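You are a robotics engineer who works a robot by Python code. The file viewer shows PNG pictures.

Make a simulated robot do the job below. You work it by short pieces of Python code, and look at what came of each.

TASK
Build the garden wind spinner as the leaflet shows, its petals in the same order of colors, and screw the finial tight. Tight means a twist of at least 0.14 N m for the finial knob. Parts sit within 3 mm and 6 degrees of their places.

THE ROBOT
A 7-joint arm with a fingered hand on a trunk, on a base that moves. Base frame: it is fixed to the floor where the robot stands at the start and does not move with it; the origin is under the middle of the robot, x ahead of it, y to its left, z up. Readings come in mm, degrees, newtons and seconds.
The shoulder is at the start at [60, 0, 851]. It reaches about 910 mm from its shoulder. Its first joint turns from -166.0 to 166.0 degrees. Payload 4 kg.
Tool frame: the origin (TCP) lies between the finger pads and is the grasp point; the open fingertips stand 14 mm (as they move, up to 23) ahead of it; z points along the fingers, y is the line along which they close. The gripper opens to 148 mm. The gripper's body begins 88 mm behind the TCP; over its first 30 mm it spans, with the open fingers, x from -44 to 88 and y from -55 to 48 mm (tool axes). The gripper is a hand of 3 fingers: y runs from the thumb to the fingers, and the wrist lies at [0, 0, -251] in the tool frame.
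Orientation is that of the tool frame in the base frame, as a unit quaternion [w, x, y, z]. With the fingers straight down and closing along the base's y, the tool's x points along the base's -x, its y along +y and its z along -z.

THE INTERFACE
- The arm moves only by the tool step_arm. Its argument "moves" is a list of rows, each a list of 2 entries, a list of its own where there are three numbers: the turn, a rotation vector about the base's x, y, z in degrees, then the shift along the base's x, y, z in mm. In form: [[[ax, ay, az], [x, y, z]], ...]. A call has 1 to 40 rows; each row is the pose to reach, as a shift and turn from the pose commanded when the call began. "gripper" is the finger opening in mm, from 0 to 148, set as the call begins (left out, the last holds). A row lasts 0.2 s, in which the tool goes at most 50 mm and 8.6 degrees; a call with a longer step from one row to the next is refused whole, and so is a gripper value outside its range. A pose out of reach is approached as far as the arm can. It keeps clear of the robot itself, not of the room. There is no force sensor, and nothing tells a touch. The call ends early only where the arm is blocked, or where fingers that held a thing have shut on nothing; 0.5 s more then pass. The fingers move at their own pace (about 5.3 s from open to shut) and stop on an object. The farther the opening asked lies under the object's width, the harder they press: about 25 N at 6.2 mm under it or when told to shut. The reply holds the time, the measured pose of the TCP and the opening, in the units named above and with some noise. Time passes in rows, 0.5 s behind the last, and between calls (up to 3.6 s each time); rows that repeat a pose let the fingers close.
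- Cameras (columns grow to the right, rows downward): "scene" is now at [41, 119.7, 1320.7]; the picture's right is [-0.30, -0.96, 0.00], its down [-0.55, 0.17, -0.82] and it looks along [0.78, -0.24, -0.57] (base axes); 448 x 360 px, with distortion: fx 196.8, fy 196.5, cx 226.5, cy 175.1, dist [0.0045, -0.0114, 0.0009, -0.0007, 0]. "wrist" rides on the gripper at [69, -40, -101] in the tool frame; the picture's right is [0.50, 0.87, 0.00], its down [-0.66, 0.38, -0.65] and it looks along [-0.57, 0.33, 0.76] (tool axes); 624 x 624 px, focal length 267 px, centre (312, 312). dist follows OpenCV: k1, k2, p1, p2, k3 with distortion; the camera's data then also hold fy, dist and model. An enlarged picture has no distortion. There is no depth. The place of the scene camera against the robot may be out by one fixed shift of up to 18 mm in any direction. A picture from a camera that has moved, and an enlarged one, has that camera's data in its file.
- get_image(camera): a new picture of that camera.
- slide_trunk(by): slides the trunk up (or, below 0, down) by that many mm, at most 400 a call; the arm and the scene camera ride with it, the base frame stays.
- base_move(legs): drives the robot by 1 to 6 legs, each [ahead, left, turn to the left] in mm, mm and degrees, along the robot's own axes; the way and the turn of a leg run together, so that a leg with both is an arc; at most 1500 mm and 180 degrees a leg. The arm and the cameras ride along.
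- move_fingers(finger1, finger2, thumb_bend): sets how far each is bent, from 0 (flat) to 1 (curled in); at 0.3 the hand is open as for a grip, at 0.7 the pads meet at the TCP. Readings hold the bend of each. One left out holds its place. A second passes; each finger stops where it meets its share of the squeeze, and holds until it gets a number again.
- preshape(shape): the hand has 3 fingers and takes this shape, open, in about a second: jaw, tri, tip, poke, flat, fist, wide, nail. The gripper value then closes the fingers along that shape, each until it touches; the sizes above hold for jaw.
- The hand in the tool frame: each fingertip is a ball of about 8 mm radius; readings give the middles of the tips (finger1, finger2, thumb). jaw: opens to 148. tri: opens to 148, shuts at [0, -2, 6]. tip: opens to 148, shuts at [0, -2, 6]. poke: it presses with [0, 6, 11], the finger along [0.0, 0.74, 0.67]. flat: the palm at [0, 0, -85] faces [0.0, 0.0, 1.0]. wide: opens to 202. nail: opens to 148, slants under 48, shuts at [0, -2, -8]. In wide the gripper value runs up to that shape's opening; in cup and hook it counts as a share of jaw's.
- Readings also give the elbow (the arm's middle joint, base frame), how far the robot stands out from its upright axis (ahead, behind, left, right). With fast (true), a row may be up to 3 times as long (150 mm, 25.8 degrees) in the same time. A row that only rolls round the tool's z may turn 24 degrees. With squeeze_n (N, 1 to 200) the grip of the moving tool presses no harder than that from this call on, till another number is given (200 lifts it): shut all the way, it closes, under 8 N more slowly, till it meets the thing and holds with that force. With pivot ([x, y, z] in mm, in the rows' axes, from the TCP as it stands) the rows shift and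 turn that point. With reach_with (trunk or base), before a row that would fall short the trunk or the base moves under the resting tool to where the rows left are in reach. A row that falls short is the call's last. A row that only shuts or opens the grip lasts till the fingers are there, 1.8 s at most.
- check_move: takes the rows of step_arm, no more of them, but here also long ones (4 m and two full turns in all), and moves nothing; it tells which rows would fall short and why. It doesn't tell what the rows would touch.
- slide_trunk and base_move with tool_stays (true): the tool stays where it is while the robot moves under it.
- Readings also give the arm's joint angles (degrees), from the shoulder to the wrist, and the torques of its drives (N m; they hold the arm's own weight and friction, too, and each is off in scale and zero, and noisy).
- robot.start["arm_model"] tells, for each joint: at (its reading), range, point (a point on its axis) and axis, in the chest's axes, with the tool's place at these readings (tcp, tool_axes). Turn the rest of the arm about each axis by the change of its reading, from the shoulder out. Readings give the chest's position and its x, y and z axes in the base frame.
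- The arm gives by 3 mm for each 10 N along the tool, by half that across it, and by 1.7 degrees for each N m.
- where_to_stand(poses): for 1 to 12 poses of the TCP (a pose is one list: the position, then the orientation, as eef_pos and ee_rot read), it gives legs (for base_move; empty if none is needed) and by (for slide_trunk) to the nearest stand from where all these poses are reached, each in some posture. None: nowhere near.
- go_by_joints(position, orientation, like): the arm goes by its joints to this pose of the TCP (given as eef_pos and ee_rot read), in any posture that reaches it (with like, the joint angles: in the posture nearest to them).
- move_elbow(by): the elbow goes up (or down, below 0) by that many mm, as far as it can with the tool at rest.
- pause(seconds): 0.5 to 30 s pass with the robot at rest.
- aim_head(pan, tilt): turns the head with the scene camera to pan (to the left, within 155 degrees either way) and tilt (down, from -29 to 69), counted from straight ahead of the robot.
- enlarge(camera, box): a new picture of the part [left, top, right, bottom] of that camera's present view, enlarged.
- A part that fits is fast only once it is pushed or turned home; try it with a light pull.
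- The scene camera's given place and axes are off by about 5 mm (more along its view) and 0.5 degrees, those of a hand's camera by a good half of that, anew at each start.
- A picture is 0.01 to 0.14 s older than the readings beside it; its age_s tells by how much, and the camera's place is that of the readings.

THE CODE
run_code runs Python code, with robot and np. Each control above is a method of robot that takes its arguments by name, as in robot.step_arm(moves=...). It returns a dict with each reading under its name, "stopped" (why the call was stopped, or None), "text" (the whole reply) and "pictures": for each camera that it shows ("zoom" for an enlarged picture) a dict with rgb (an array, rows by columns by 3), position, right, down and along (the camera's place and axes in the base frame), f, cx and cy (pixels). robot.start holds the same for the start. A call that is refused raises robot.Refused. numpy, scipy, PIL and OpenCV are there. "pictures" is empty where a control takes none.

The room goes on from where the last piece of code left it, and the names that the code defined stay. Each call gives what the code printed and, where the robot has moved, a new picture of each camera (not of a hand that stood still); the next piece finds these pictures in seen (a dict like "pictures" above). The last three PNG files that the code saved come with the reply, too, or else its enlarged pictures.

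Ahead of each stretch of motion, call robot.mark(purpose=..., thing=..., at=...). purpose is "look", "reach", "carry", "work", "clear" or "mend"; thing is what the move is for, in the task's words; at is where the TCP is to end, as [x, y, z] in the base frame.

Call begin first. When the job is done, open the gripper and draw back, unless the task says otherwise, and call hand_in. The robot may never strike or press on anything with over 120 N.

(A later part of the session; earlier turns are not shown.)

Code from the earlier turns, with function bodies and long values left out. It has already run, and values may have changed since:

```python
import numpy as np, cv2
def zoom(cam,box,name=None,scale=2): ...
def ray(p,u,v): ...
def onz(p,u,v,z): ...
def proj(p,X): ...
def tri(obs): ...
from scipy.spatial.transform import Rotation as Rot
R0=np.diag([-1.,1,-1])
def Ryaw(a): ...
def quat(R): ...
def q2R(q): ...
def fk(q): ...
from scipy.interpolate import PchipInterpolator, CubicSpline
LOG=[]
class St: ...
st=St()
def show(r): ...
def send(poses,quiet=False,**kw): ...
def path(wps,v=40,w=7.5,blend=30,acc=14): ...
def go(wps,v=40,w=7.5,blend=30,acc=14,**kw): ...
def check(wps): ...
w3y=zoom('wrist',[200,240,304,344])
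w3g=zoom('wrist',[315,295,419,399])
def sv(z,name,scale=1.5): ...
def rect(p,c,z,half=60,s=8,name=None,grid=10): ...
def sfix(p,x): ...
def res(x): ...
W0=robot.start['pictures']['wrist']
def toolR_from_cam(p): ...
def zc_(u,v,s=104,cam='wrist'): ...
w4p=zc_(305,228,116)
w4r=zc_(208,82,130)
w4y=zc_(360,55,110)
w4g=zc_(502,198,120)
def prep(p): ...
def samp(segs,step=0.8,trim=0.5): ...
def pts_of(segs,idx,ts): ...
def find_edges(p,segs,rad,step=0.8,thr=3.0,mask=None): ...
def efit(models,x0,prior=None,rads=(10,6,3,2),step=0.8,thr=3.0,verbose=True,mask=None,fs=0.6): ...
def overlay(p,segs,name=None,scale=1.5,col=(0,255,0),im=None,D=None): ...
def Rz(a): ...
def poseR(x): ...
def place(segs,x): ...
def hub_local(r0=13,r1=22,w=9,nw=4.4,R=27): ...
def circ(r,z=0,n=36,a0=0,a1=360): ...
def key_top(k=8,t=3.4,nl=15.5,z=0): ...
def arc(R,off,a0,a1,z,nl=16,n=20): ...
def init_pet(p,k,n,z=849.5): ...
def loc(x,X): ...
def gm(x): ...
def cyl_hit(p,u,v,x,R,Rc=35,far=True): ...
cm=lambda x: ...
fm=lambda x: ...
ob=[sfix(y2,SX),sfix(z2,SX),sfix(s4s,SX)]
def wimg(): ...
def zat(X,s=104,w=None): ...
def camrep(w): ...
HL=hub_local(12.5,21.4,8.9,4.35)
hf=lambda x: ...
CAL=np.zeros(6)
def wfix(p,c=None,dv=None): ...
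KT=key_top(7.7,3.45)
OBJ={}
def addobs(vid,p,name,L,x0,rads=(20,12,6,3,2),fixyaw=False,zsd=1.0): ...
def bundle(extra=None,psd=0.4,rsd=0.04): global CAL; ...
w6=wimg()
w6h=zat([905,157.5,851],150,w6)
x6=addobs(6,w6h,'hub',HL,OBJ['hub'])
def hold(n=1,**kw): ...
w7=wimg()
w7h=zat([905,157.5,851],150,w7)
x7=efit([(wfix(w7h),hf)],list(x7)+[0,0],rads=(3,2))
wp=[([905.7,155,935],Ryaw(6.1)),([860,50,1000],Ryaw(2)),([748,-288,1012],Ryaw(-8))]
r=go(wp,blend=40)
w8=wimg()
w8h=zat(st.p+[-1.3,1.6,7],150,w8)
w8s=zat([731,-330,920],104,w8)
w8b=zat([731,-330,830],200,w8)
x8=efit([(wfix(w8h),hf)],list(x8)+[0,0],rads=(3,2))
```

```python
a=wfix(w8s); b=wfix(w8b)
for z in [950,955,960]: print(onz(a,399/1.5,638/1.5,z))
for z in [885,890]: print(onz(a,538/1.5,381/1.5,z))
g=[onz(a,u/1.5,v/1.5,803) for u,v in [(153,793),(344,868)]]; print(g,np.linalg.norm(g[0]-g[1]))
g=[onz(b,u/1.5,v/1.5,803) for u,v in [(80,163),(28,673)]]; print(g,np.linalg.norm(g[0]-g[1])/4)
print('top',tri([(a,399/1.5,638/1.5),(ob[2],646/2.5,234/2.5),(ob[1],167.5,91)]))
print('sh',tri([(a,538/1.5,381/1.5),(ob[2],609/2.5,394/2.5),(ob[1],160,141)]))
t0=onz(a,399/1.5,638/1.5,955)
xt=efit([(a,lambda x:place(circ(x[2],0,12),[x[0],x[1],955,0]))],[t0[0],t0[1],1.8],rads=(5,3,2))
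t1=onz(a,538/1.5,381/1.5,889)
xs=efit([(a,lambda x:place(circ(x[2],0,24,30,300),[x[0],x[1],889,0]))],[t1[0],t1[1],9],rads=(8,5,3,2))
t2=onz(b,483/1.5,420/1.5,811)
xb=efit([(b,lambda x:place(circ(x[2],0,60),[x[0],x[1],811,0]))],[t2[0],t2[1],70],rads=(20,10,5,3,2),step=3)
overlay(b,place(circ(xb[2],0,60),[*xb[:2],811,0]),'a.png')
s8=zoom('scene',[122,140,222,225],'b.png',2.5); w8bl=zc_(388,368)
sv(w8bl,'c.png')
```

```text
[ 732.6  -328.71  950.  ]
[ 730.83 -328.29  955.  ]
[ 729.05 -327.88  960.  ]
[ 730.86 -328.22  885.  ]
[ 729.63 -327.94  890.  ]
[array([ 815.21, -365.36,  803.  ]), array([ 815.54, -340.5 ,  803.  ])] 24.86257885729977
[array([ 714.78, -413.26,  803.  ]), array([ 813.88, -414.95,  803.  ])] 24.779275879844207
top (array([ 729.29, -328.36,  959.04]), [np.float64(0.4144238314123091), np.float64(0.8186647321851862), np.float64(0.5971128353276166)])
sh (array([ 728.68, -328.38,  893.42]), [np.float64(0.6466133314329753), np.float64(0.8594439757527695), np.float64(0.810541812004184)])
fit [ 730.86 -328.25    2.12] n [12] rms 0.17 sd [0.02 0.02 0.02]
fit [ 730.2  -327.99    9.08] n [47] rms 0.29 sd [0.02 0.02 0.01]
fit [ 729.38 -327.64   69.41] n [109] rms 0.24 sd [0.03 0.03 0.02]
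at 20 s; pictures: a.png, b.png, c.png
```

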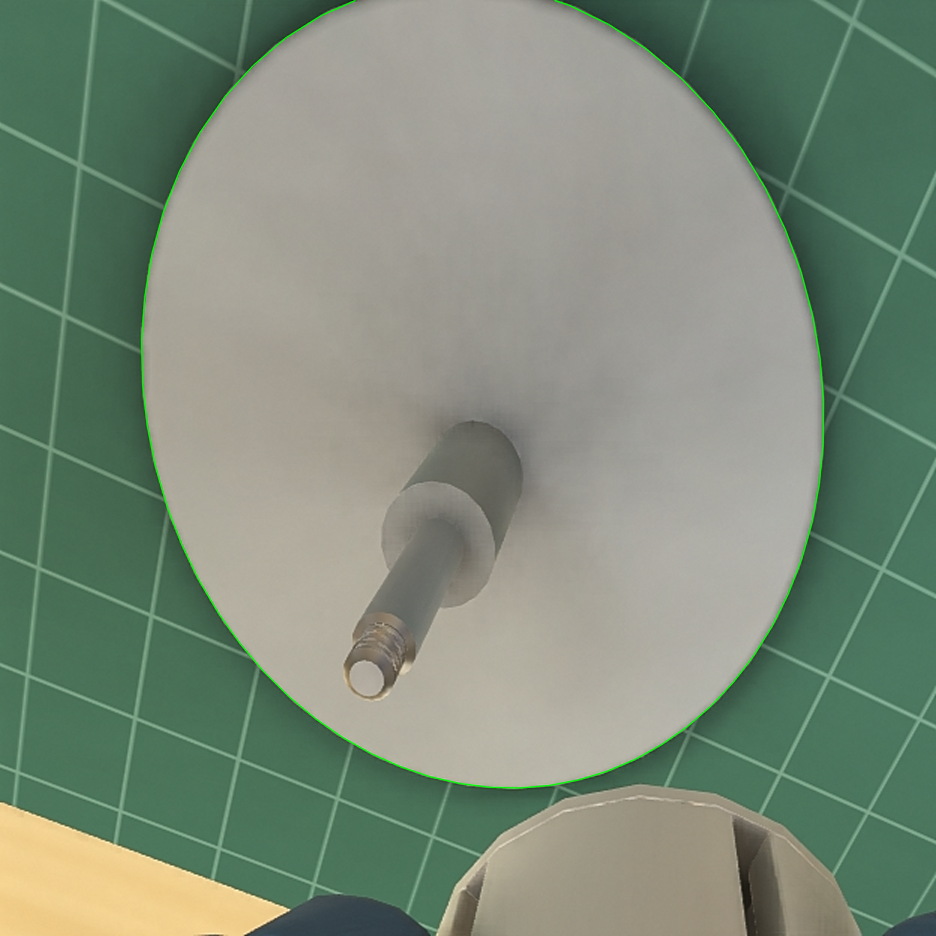

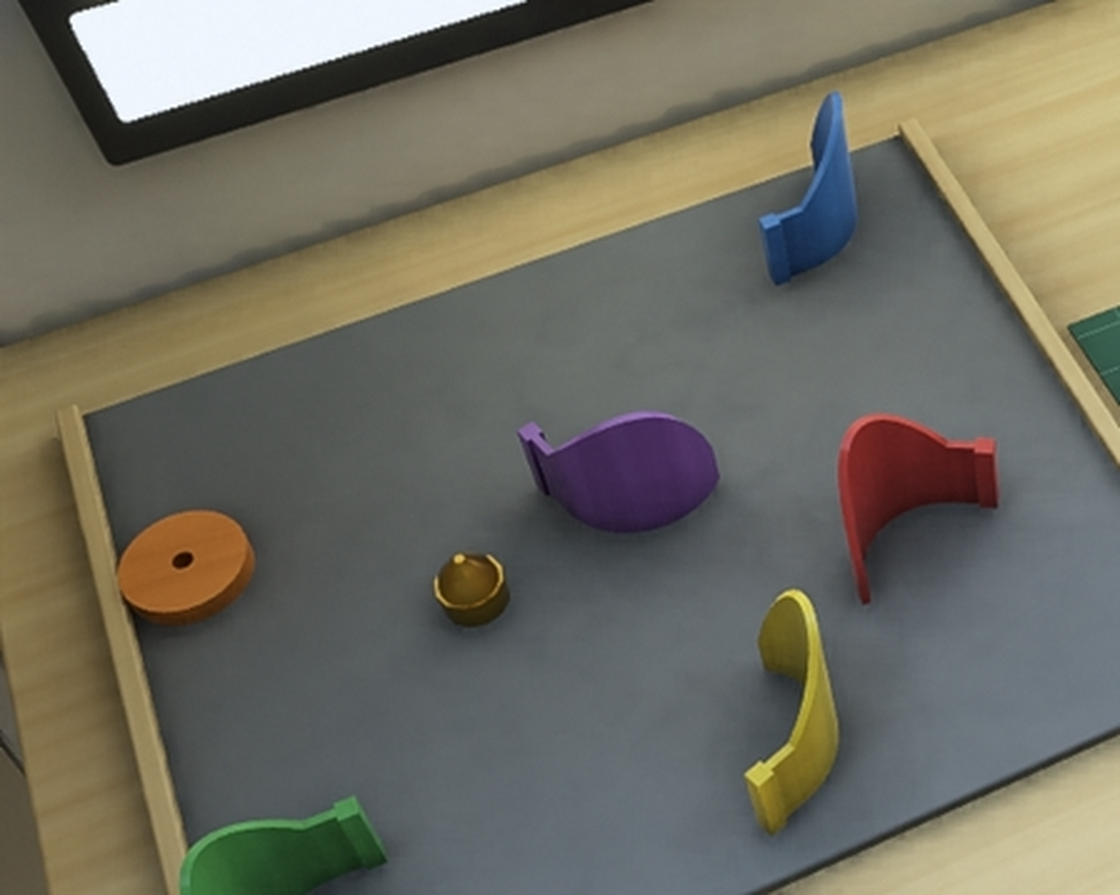

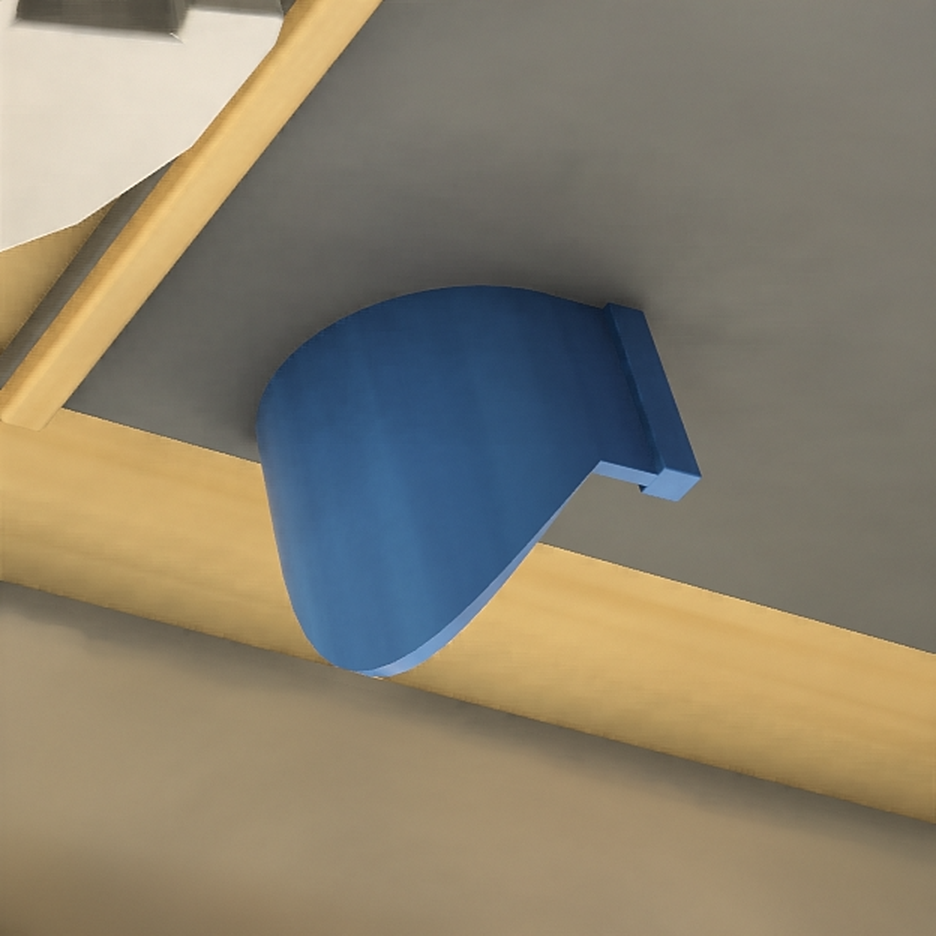

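```python
r=go([(st.p+[-17.2,-42.75,-14],Ryaw(-8))],v=25,acc=9)
w9=wimg(); camrep(w9); w9h=zat(st.p+[-1.3,1.6,7],150,w9); w9s=zat([731,-330,870],104,w9); w9b=zat([731,-330,810],200,w9)
x9=efit([(wfix(w9h),hf)],list(st.p+[-1.2,2.2,8])+[177.1],rads=(25,15,8,4,2))
x9=efit([(wfix(w9h),hf)],list(x9)+[0,0],rads=(3,2))
BASE=circ(70,0,60)
xb9=efit([(wfix(w9b),lambda x:place(circ(70,0,44,70,335),[*x,0]))],[729.8,-327.9,808.4],rads=(10,5,3,2),step=3)
xb8=efit([(wfix(w8b),lambda x:place(circ(70,0,60),[*x,0]))],[729.8,-327.9,808.4],rads=(10,5,3,2),step=3)
overlay(wfix(w9b),place(BASE,[*xb9,0]),'a.png'); overlay(wfix(w9s),place(np.vstack([circ(9,891),circ(9,831)]),[*xb9[:2],0,0]),'b.png')
```

```text
t 21.4 stopped None pos [730.4, -330.0, 996.7] rot [-7.8  -0.22 -0.13] open 51.9 
  q [20.8, 42.1, -31.3, 72.3, 21.6, 71.1, -134.6] tau [0.29, -18.59, -2.91, -7.55, 0.02, -0.07, -0.1] 
  tips [[26.8, 15.7, 5.1], [-26.8, 15.7, 5.1], [0.7, -32.8, 5.1]] base [241.0, 17.4, -0.3] chest [240.2, 19.7, 1092.0] cmd [ 730.8  -330.75  998.  ]
cam in cmd tool [  67.9   -37.77 -101.2 ] rot err [-0.06 -0.19  0.29]
fit [ 729.69 -329.02 1006.4   177.91] n [230] rms 0.54 sd [0.1  0.04 0.13 0.05]
fit [ 730.06 -328.83 1005.93  177.88    0.23   -0.98] n [235] rms 0.38 sd [0.07 0.03 0.09 0.04 0.09 0.09]
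fit [ 729.72 -327.89  807.58] n [88] rms 0.34 sd [0.03 0.03 0.14]
fit [ 729.85 -327.75  808.43] n [109] rms 0.24 sd [0.03 0.03 0.08]
at 21 s; pictures: scene, wrist, a.png, b.png
```

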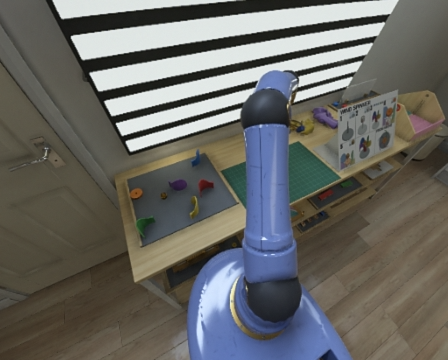

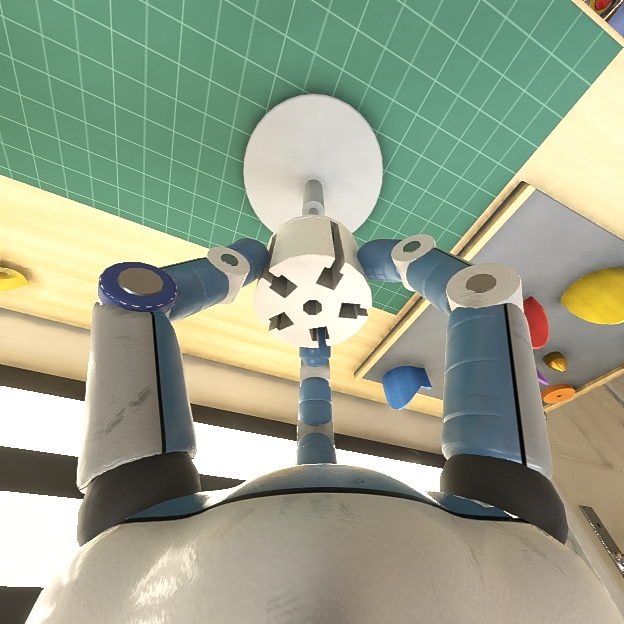

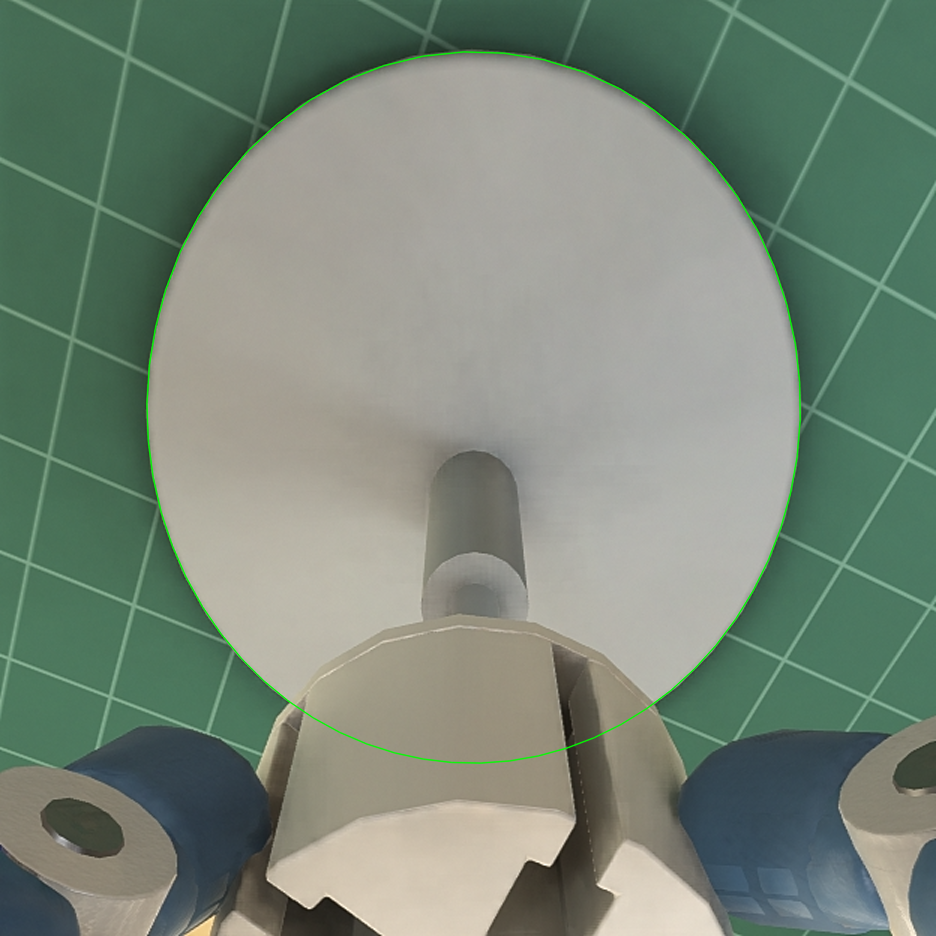

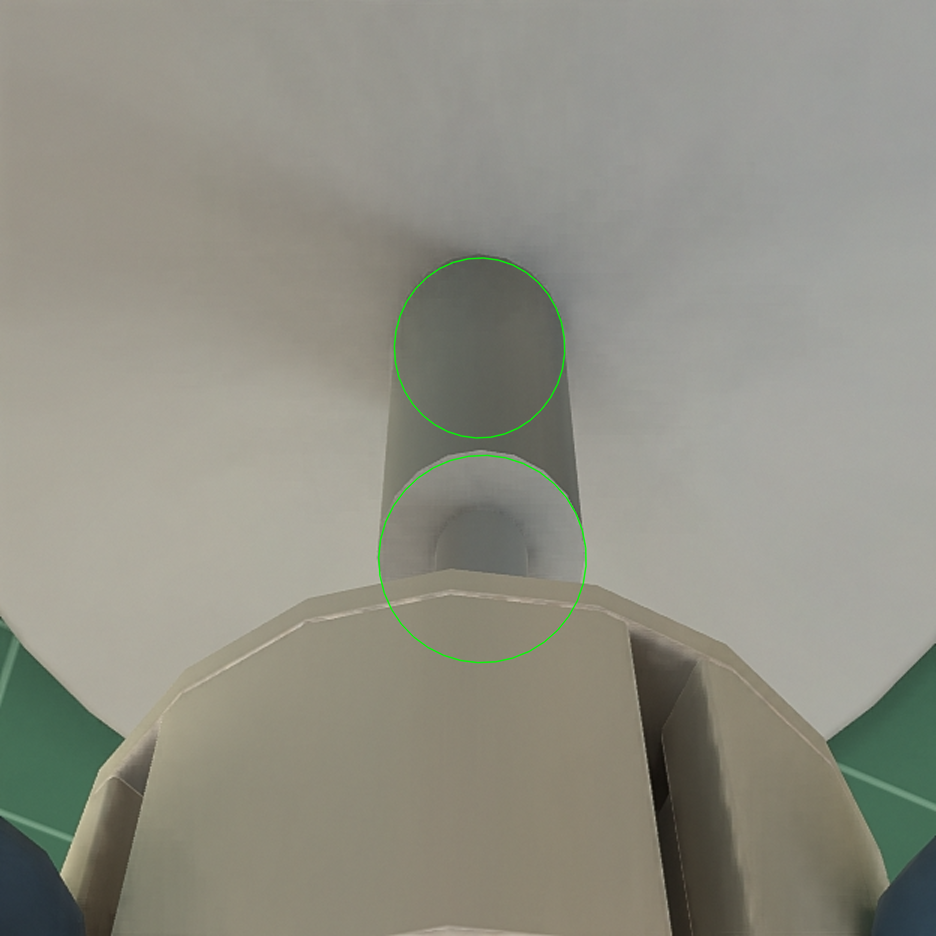

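```python
def Rv(v): return Rot.from_rotvec(v,degrees=True).as_matrix()
Rn=Rv([-0.2,0.9,0])@Ryaw(-8.8); p=st.p+[-0.5,0.9,0]
r=send([(p+[0,0,-d],Rn) for d in (1.5,4,8,13,19,25,31)])
w10=wimg(); camrep(w10); w10h=zat(st.p+[-1.3,1.6,7],150,w10); w10b=zat([731,-330,810],200,w10)
x10=efit([(wfix(w10h),hf)],list(st.p+[-0.6,2,8])+[177.1],rads=(25,15,8,4,2))
x10=efit([(wfix(w10h),hf)],list(x10)+[0,0],rads=(3,2))
xb10=efit([(wfix(w10b),lambda x:place(circ(70,0,44,80,325),[*x,0]))],[729.8,-327.9,808],rads=(10,5,3,2),step=3)
```

```text
t 23.2 stopped None pos [728.9, -329.1, 966.1] rot [-8.72  0.81 -0.05] open 51.8 
  q [20.7, 44.2, -30.6, 74.2, 21.7, 67.9, -133.7] tau [-0.65, -18.56, -2.66, -6.59, 0.03, 0.49, -0.1] 
  tips [[26.8, 15.7, 5.1], [-26.8, 15.7, 5.1], [0.7, -32.8, 5.1]] base [241.0, 17.4, -0.3] chest [240.2, 19.6, 1092.0] cmd [ 730.3  -329.85  967.  ]
cam in cmd tool [  68.57  -37.54 -101.87] rot err [0.19 0.05 0.09]
fit [ 728.71 -327.52  975.56  176.84] n [235] rms 0.39 sd [0.06 0.03 0.08 0.03]
fit [ 728.77 -327.49  975.46  176.81   -0.02   -0.15] n [235] rms 0.38 sd [0.07 0.03 0.09 0.04 0.09 0.09]
fit [ 729.3  -327.21  807.83] n [88] rms 0.36 sd [0.03 0.03 0.14]
at 23 s; pictures: scene, wrist, 106_zoom.png, 107_zoom.png
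```

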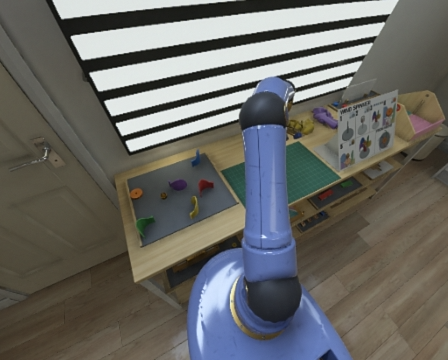

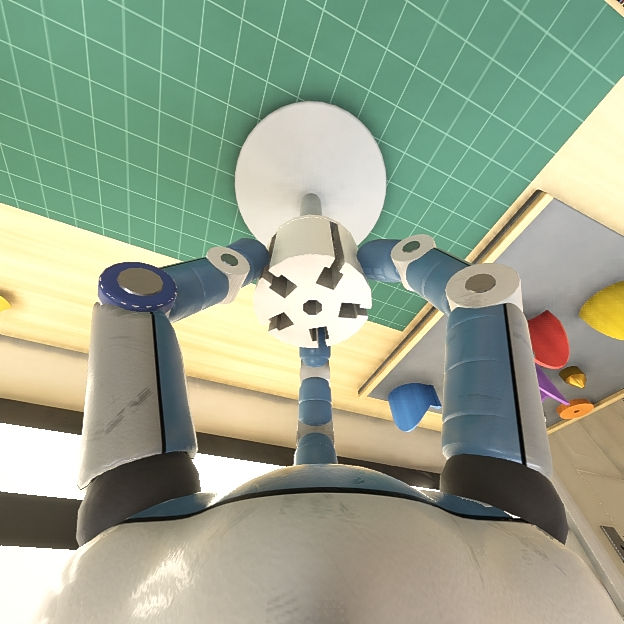

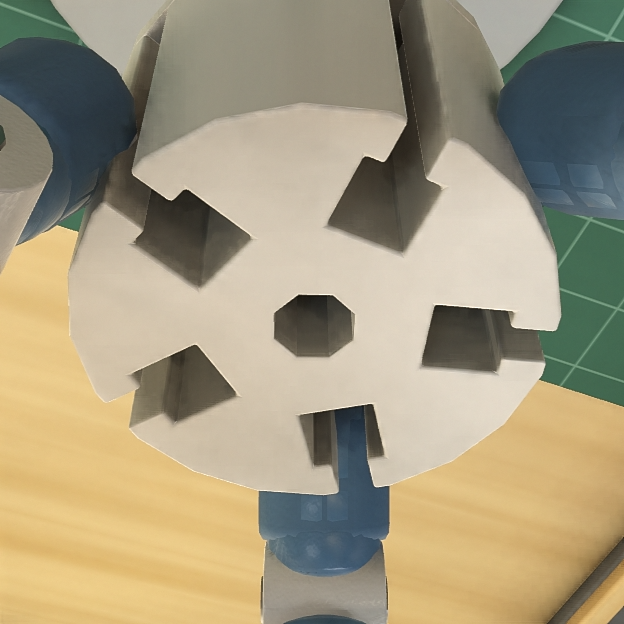

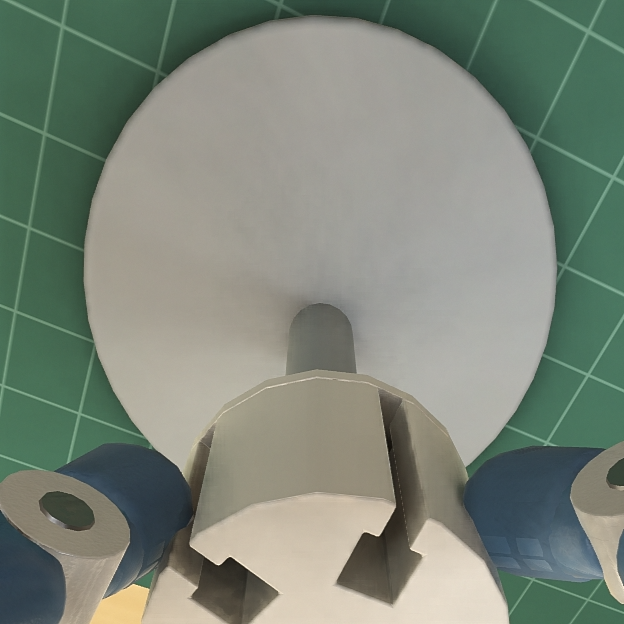

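```python
p=st.p+[0.4,0.1,0]
r=send([(p+[0,0,-d],Rn) for d in (4,12,21,29,35,39,42,43.5)])
w11=wimg(); camrep(w11); w11h=zat(st.p+[-1.3,1.6,12],170,w11); w11b=zat([731,-330,810],200,w11)
x11=efit([(wfix(w11h),hf)],list(st.p+[-1.4,2.2,8.5])+[176.8],rads=(20,12,8,4,2))
x11=efit([(wfix(w11h),hf)],list(x11)+[0,0],rads=(3,2))
xb11=efit([(wfix(w11b),lambda x:place(circ(70,0,44,100,305),[*x,0]))],[729.8,-327.9,808],rads=(10,5,3,2),step=3)
```

```text
t 25.0 stopped None pos [729.0, -329.3, 925.4] rot [-8.72  0.7  -0.18] open 52.2 
  q [20.3, 47.5, -30.7, 76.7, 24.2, 63.0, -135.3] tau [-0.13, -15.71, -2.15, -5.4, 0.15, -0.1, -0.06] 
  tips [[26.0, 15.9, 5.1], [-27.9, 16.0, 5.1], [0.7, -32.8, 5.1]] base [241.0, 17.4, -0.3] chest [240.4, 18.9, 1091.1] cmd [ 730.7  -329.75  923.5 ]
cam in cmd tool [  69.02  -38.83 -104.35] rot err [ 0.02 -0.08  0.07]
fit [ 729.07 -328.93  935.23  175.81] n [220] rms 0.37 sd [0.06 0.03 0.08 0.03]
fit [ 729.1  -328.92  935.19  175.84    0.13   -0.04] n [221] rms 0.36 sd [0.07 0.03 0.09 0.05 0.09 0.09]
fit [ 729.4  -329.01  808.74] n [35] rms 0.36 sd [0.06 0.04 0.19]
at 25 s; pictures: scene, wrist, 111_zoom.png, 112_zoom.png
```

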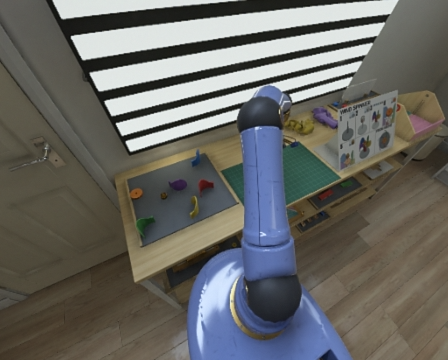

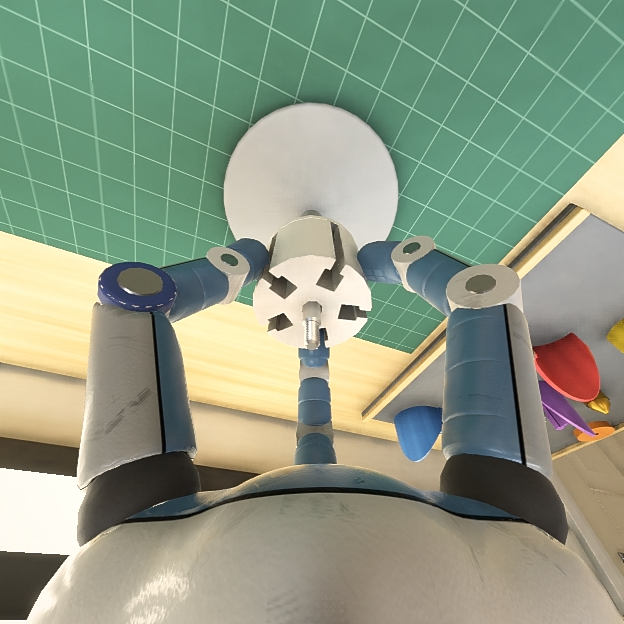

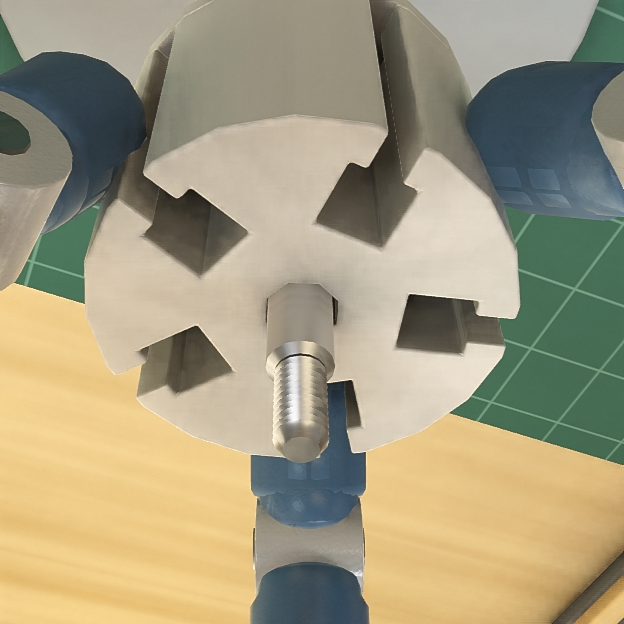

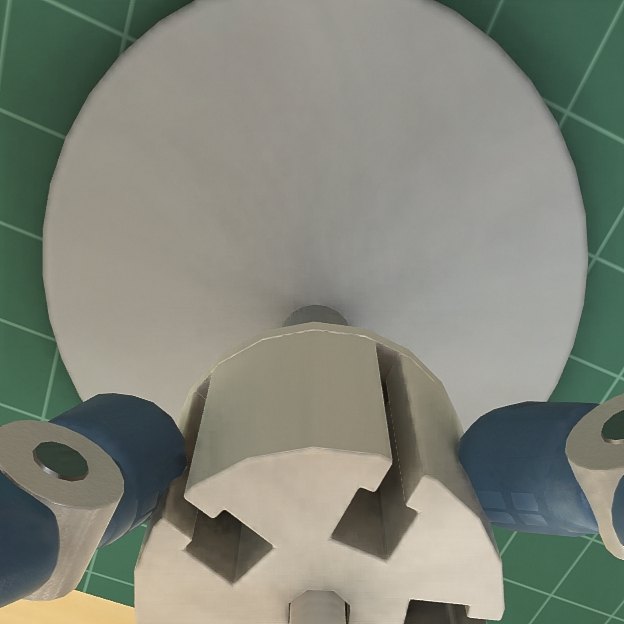

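```python
RC=35.3
def grasp_pose(x,phi=30,dz=-3):
    a=np.radians(phi); l=np.array([15.5+(RC+2.35)*np.sin(a),RC-(RC+2.35)*np.cos(a),dz+5.5])
    return np.array(x[:3])+Rz(x[3])@l, x[3]+phi-60
def yaw_of(R): return Rot.from_matrix(R@R0.T).as_euler('zyx',degrees=True)[0]
def sweep(p0,p1,y0,y1,T0=None,T1=None):
    n=max(int(abs(y1-y0)//60)+1,1); p0=np.array(p0,float);p1=np.array(p1,float)
    T0=np.zeros(3) if T0 is None else np.array(T0); T1=np.zeros(3) if T1 is None else np.array(T1)
    return [(p0+(p1-p0)*k/n,Ryaw(y0+(y1-y0)*k/n)@Rv(T0+(T1-T0)*k/n)) for k in range(1,n+1)]
robot.mark(purpose='clear',thing='hub',at=[730.7,-329.7,985])
p=st.p.copy()
r=send([(p+[0,0,2.5],Rn)]*3,gripper=70)
w12=wimg(); camrep(w12); w12h=zat([729.3,-328.5,940],170,w12)
x12=addobs(12,w12h,'hubS',HL,x11[:4],(14,8,4,2))
gp,gy=grasp_pose([872.4,103,846,-165.4]); print(gp,gy)
wp=[(p+[0,0,70],Ryaw(-9))]+sweep(p+[0,0,70],gp+[-8,-30,100],-9,gy)+[(gp+[0,0,57],Ryaw(gy))]
print(check(wp))
```

```text
t 26.0 stopped None pos [729.2, -329.3, 925.5] rot [-8.72  0.81 -0.05] open 67.1 
  q [20.4, 47.5, -30.7, 76.6, 24.2, 63.1, -135.2] tau [-0.05, -18.14, -3.1, -7.25, 0.03, 0.08, -0.04] 
  tips [[34.4, 19.6, 6.5], [-35.2, 20.2, 4.7], [-0.5, -42.3, 5.5]] base [241.0, 17.4, -0.3] chest [240.7, 18.6, 1090.9] cmd [ 730.7  -329.75  926.  ]
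cam in cmd tool [  68.67  -38.87 -101.96] rot err [ 0.12 -0.    0.08]
fit [ 728.95 -328.9   935.16  176.28] n [226] rms 0.38 sd [0.06 0.03 0.08 0.03]
[839.86  91.74 848.5 ] -195.4
would fall short: row 5, 6 (row 5: joint 7 at its end (1 is at the shoulder); short by 11.0 mm and 34.0 degrees; another posture of the arm reaches the last pose; with reach_with the robot looks for a place from which the rows are in reach)
fingertips at the last pose, as now bent (base frame): [[868.0, 64.0, 900.0], [801.0, 83.0, 901.0], [851.0, 133.0, 901.0]]
at 26 s; pictures: scene, wrist, 116_zoom.png
```

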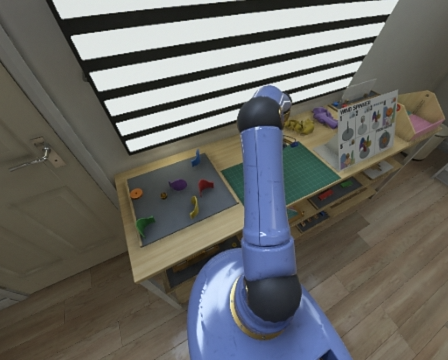

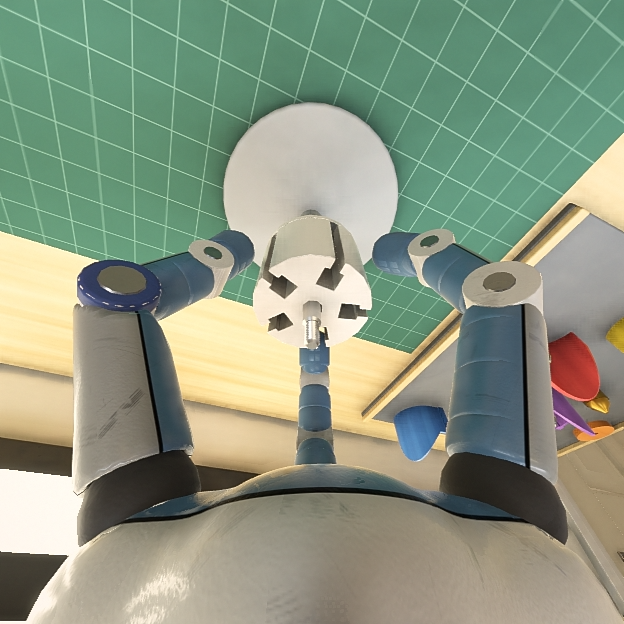

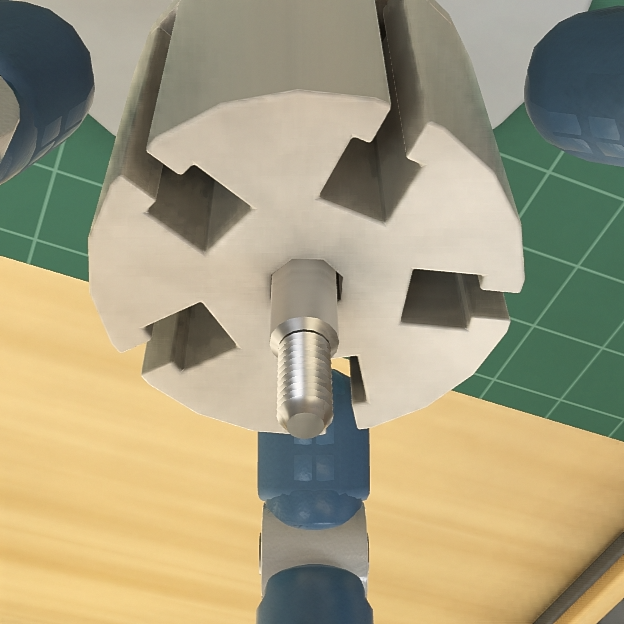

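```python
def mkrows(poses):
    rows=[];prev=np.zeros(3)
    for p,R in poses:
        v=Rot.from_matrix(R@st.R.T).as_rotvec(degrees=True); n=np.linalg.norm(v)
        if n>1e-6:
            v=min([v*(n+360*k)/n for k in(-1,0,1)],key=lambda c:np.linalg.norm(c-prev))
        prev=v; rows.append([list(map(float,v)),list(map(float,np.array(p)-st.p))])
    return rows
def send(poses,quiet=False,**kw):
    r=robot.step_arm(moves=mkrows(poses),**kw)
    st.p=np.array(poses[-1][0],float); st.R=poses[-1][1].copy(); st.r=r
    LOG.append((st.p.copy(),st.R.copy(),r))
    if not quiet: show(r)
    if r['stopped']: print('STOPPED',r['text'])
    return r
def check(wps): return robot.check_move(moves=mkrows(wps))['text'].split('\n')[0]
def sgo(wp,**kw):
    c=check(wp); print(c)
    assert c.startswith('every row')
    return go(wp,**kw)
robot.mark(purpose='reach',thing='purple petal',at=list(map(float,gp)))
wp=[(p+[0,0,75],Ryaw(-9))]+sweep(p+[0,0,75],gp+[-8,-30,100],-9,gy)+[(gp+[0,0,57],Ryaw(gy))]
r=sgo(wp,w=8.2)
w13=wimg(); camrep(w13); w13p=zat([860,95,846],150,w13); w13f=zat([830,148,822],104,w13)
sv(w13p,'a.png')
```

```text
every row is in reach
t 32.3 stopped None pos [838.9, 93.0, 906.1] rot [164.71   0.13  -0.1 ] open 70.0 
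  q [-43.3, 62.0, -64.5, 81.1, 56.5, 72.4, 79.4] tau [-0.11, -17.93, -6.18, -4.69, 0.13, -0.04, -0.08] 
  tips [[37.0, 20.9, 5.3], [-37.3, 20.6, 6.3], [-0.5, -42.3, 5.5]] base [241.0, 17.4, -0.3] chest [240.8, 18.7, 1091.0] cmd [839.86  91.74 905.5 ]
cam in cmd tool [  67.35  -42.57 -102.7 ] rot err [-0.28  0.18  0.16]
at 32 s; pictures: scene, wrist, a.png
```

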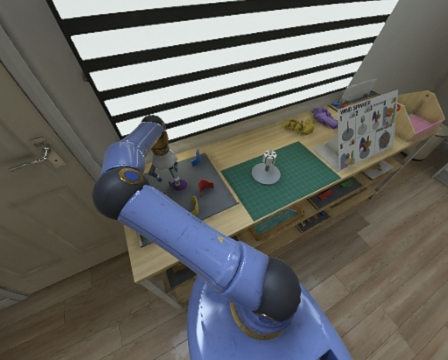

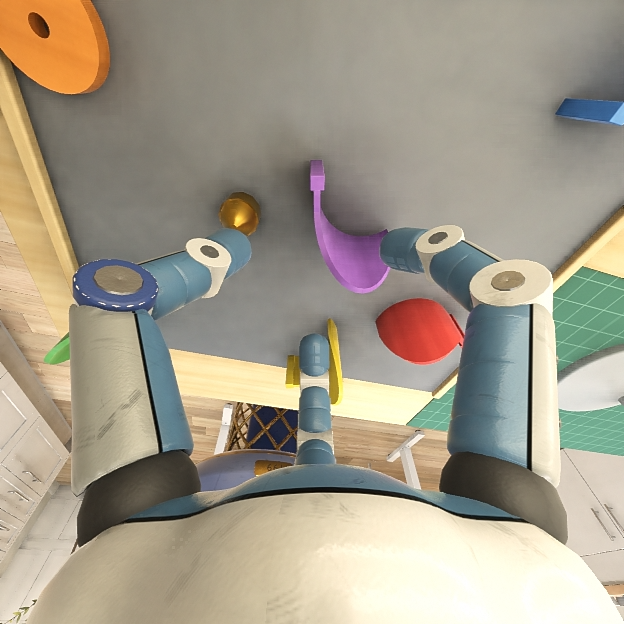

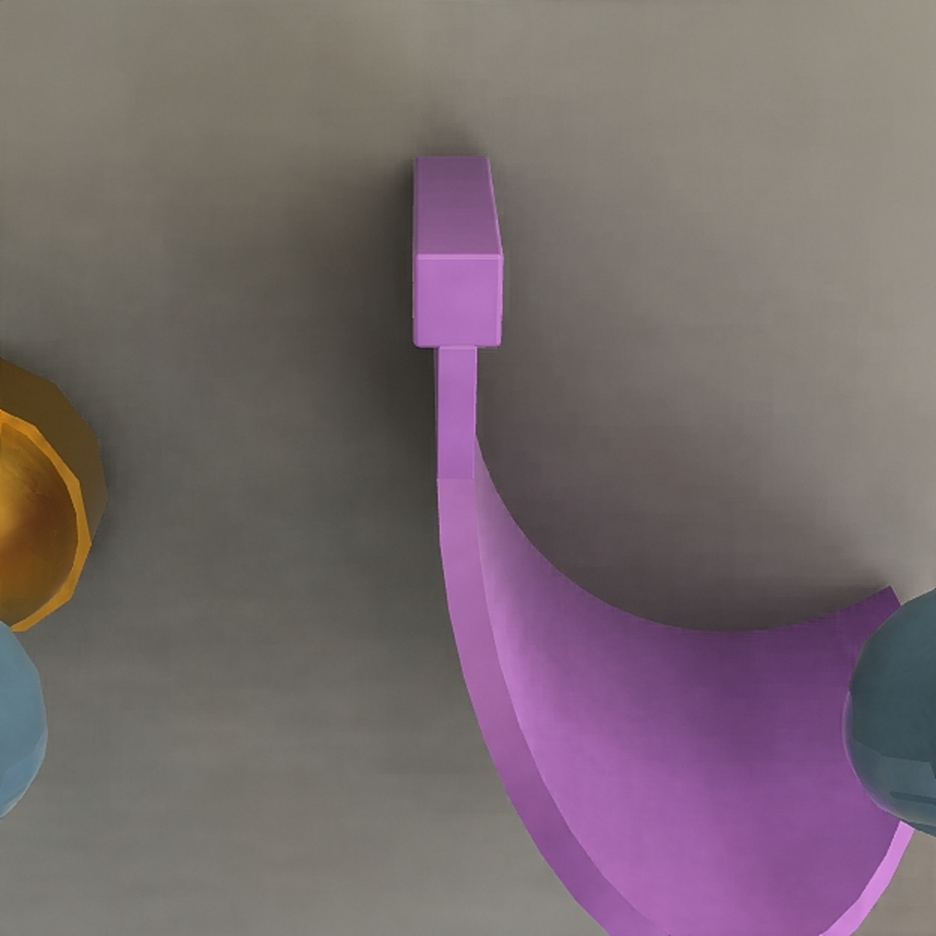

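```python
print(st.r['elbow'])
SH=dict(k=7.85,t=3.5,H=39.,nl=15.6,R=35.3,hs=np.array([0,9.6,19.4,27.5,32.8,33.5,28.,15.5,-2.5]))
KN=np.arange(0,121,15.)
def pet_segs(sh=None):
    sh=sh or SH; k,t,H,nl,R=[sh[a] for a in('k','t','H','nl','R')]; h=k/2; hp=CubicSpline(KN,sh['hs'])
    s=[key_top(k,t,nl),key_top(k,t,nl,-H)]
    s.append(np.array([[[a*h,b*h,0],[a*h,b*h,-H]] for a in(-1,1) for b in(-1,1)]))
    for o in(-t/2,t/2): s+=[arc(R,o,0,120,-H,nl,30),arc(R,o,0,120,hp,nl,40)]
    return np.vstack(s)
def in_pet(L,m=0.0):
    k,t,H,nl,R=[SH[a] for a in('k','t','H','nl','R')]; u,v,z=L[...,0],L[...,1],L[...,2]
    a=np.degrees(np.arctan2(u-nl,R-v)); rr=np.hypot(u-nl,R-v)
    zi=(z>-H-m)&(z<m)
    return (zi&(((abs(u)<k/2+m)&(abs(v)<k/2+m))|((u>0)&(u<nl)&(abs(v)<t/2+m))))|((a>=0)&(a<126+m*2)&(abs(rr-R)<t/2+m)&(z>-H-m)&(z<np.interp(a,KN,SH['hs'])+m))
def march(p,X,L=130,ds=0.6):
    d=np.array(p['position'])-X; d/=np.linalg.norm(d,axis=1)[:,None]
    return X[:,None]+np.arange(1.0,L,ds)[None,:,None]*d[:,None]
CAMP=np.array([67.9,-39.7,-102.1])
def tool_of(p):
    Rt=toolR_from_cam(p); return np.array(p['position'])-Rt@(CAMP+CAL[:3]),Rt
def plane_pt(p,u,v,n,off):
    o,d=ray(p,u,v); tp,Rt=tool_of(p); o=(o-tp)@Rt; d=d@Rt; n=np.array(n); return o+d*(off-o@n)/(d@n)
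for w,L in [(w13,[(209,251),(115,278)]),(w7,[(229,260),(138,277)]),(W0,[(118,211),(107,277)])]:
    print([plane_pt(wfix(w),u,v,[1,0,0],o) for (u,v),o in zip(L,(10,11))])
def fing_mask(p,X,rt,m=11.5):
    tp,Rt=tool_of(p); Q=(march(p,X,200,2.0)-tp)@Rt; hit=np.zeros(len(X),bool)
    for az in(30,150,270):
        e=np.array([np.cos(np.radians(az)),np.sin(np.radians(az)),0]); ez=np.array([0,0,1.])
        J=[e*rt+ez*6,e*(rt+np.interp(rt,[10,43],[19,11]))+ez*np.interp(rt,[10,43],[-6,-13]),e*np.interp(rt,[10,43],[46,63])+ez*np.interp(rt,[10,43],[-40,-46])]
        for A,B in zip(J[:-1],J[1:]):
            t=np.clip((Q-A)@(B-A)/((B-A)@(B-A)),0,1); hit|=(np.linalg.norm(Q-A-t[...,None]*(B-A),axis=-1)<m).any(1)
    return ~hit
def subdiv(segs,L=1.6):
    o=[]
    for i,(A,B) in enumerate(segs):
        n=max(int(round(np.linalg.norm(B-A)/L)),1); o+=[(i,j/n,(j+1)/n) for j in range(n)]
    return np.array(o)
SUB=subdiv(pet_segs()); SI=SUB[:,0].astype(int)
def pet_sub(sh=None):
    s=pet_segs(sh); return np.stack([pts_of(s,SI,SUB[:,1]),pts_of(s,SI,SUB[:,2])],1)
def pet_vis(p,x,rt=None,extra=None):
    X=place(pet_sub(),x).mean(1); Q=march(p,X); v=~in_pet(loc(np.array(x),Q),-0.05).any(1)
    if rt is not None: v&=fing_mask(p,X,rt)
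    if extra is not None: v&=~extra(Q).any(1)
    uv=proj(p,X); return v&(uv>5).all(1)&(uv<619).all(1)
x13=efit([(wfix(w13p),lambda x:place(KT,x))],init_pet(wfix(w13p),(457/1.5,301/1.5),(457/1.5,478/1.5),846)[0],rads=(5,3,2),prior=lambda x:[(x[2]-846)*3])
V=[(wfix(w13p),x13,43),(wfix(w4p),OBJ['purple']+[1,-0.4,0,0],58),(wfix(w4g),OBJ['green']+[1,-0.4,0,0],58),(wfix(w4r),OBJ['red']+[1,-0.4,0,0],58),(wfix(w4y),OBJ['yellow']+[1,-0.4,0,0],58),(wfix(w3y),OBJ['yellow']+[0.4,0.6,0,0],58),(wfix(w3g),OBJ['green']+[0.4,0.6,0,0],58)]
def mk(x): return dict(k=x[0],t=x[1],H=x[2],nl=x[3],R=x[4],hs=np.r_[0,x[5:13]])
cache={}
def subc(x):
    key=x[:13].tobytes()
    if key not in cache:
        if len(cache)>50: cache.clear()
        cache[key]=pet_sub(mk(x))
    return cache[key]
vis=[pet_vis(p,x,rt) for p,x,rt in V]
x0=np.r_[SH['k'],SH['t'],SH['H'],SH['nl'],SH['R'],SH['hs'][1:],np.concatenate([v[1] for v in V])]
mods=[(V[i][0],(lambda x,i=i:place(subc(x)[vis[i]],x[13+4*i:17+4*i]))) for i in range(len(V))]
xx=efit(mods,x0,rads=(10,6,3,2),step=3,prior=lambda x:(x[15::4]-846)*5)
sv(np.hstack([overlay(mods[i][0],mods[i][1](xx),scale=1) for i in (0,2)]),'a.png',1.2)
sv(np.hstack([overlay(mods[i][0],mods[i][1](xx),scale=1) for i in (3,5)]),'b.png',1.2)
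```

```text
[542.7, 203.6, 1234.4]
[array([ 10.  , -48.69, -15.96]), array([ 11.  , -63.85, -45.94])]
[array([ 10.  , -41.35, -15.89]), array([ 11.  , -60.05, -42.6 ])]
[array([ 10.  , -77.65, -16.75]), array([ 11.  , -65.31, -46.6 ])]
fit [ 874.97   99.64  846.17 -165.68] n [57] rms 0.28 sd [0.05 0.03 0.2  0.2 ]
fit [   7.87    3.66   38.97   16.     35.92   10.98   20.92   29.03   33.73
   33.65   27.51   14.36   -7.12  874.92   99.79  846.49 -165.07  872.38
  102.56  845.8  -165.15  732.07  216.79  845.81   87.36  774.21  -63.63
  845.98   58.37  673.51   77.64  845.8   -70.54  672.56   79.12  846.1
  -70.84  731.45  218.62  846.21   87.11] n [221, 287, 244, 268, 272, 277, 284] rms 0.39 sd [0.02 0.01 0.05 0.05 0.02 0.09 0.07 0.07 0.07 0.07 0.07 0.1  0.18 0.04
 0.02 0.09 0.05 0.07 0.03 0.13 0.07 0.02 0.11 0.12 0.06 0.03 0.05 0.14
 0.06 0.03 0.03 0.13 0.05 0.09 0.03 0.13 0.07 0.11 0.11 0.11 0.11]
at 32 s; pictures: a.png, b.png
```

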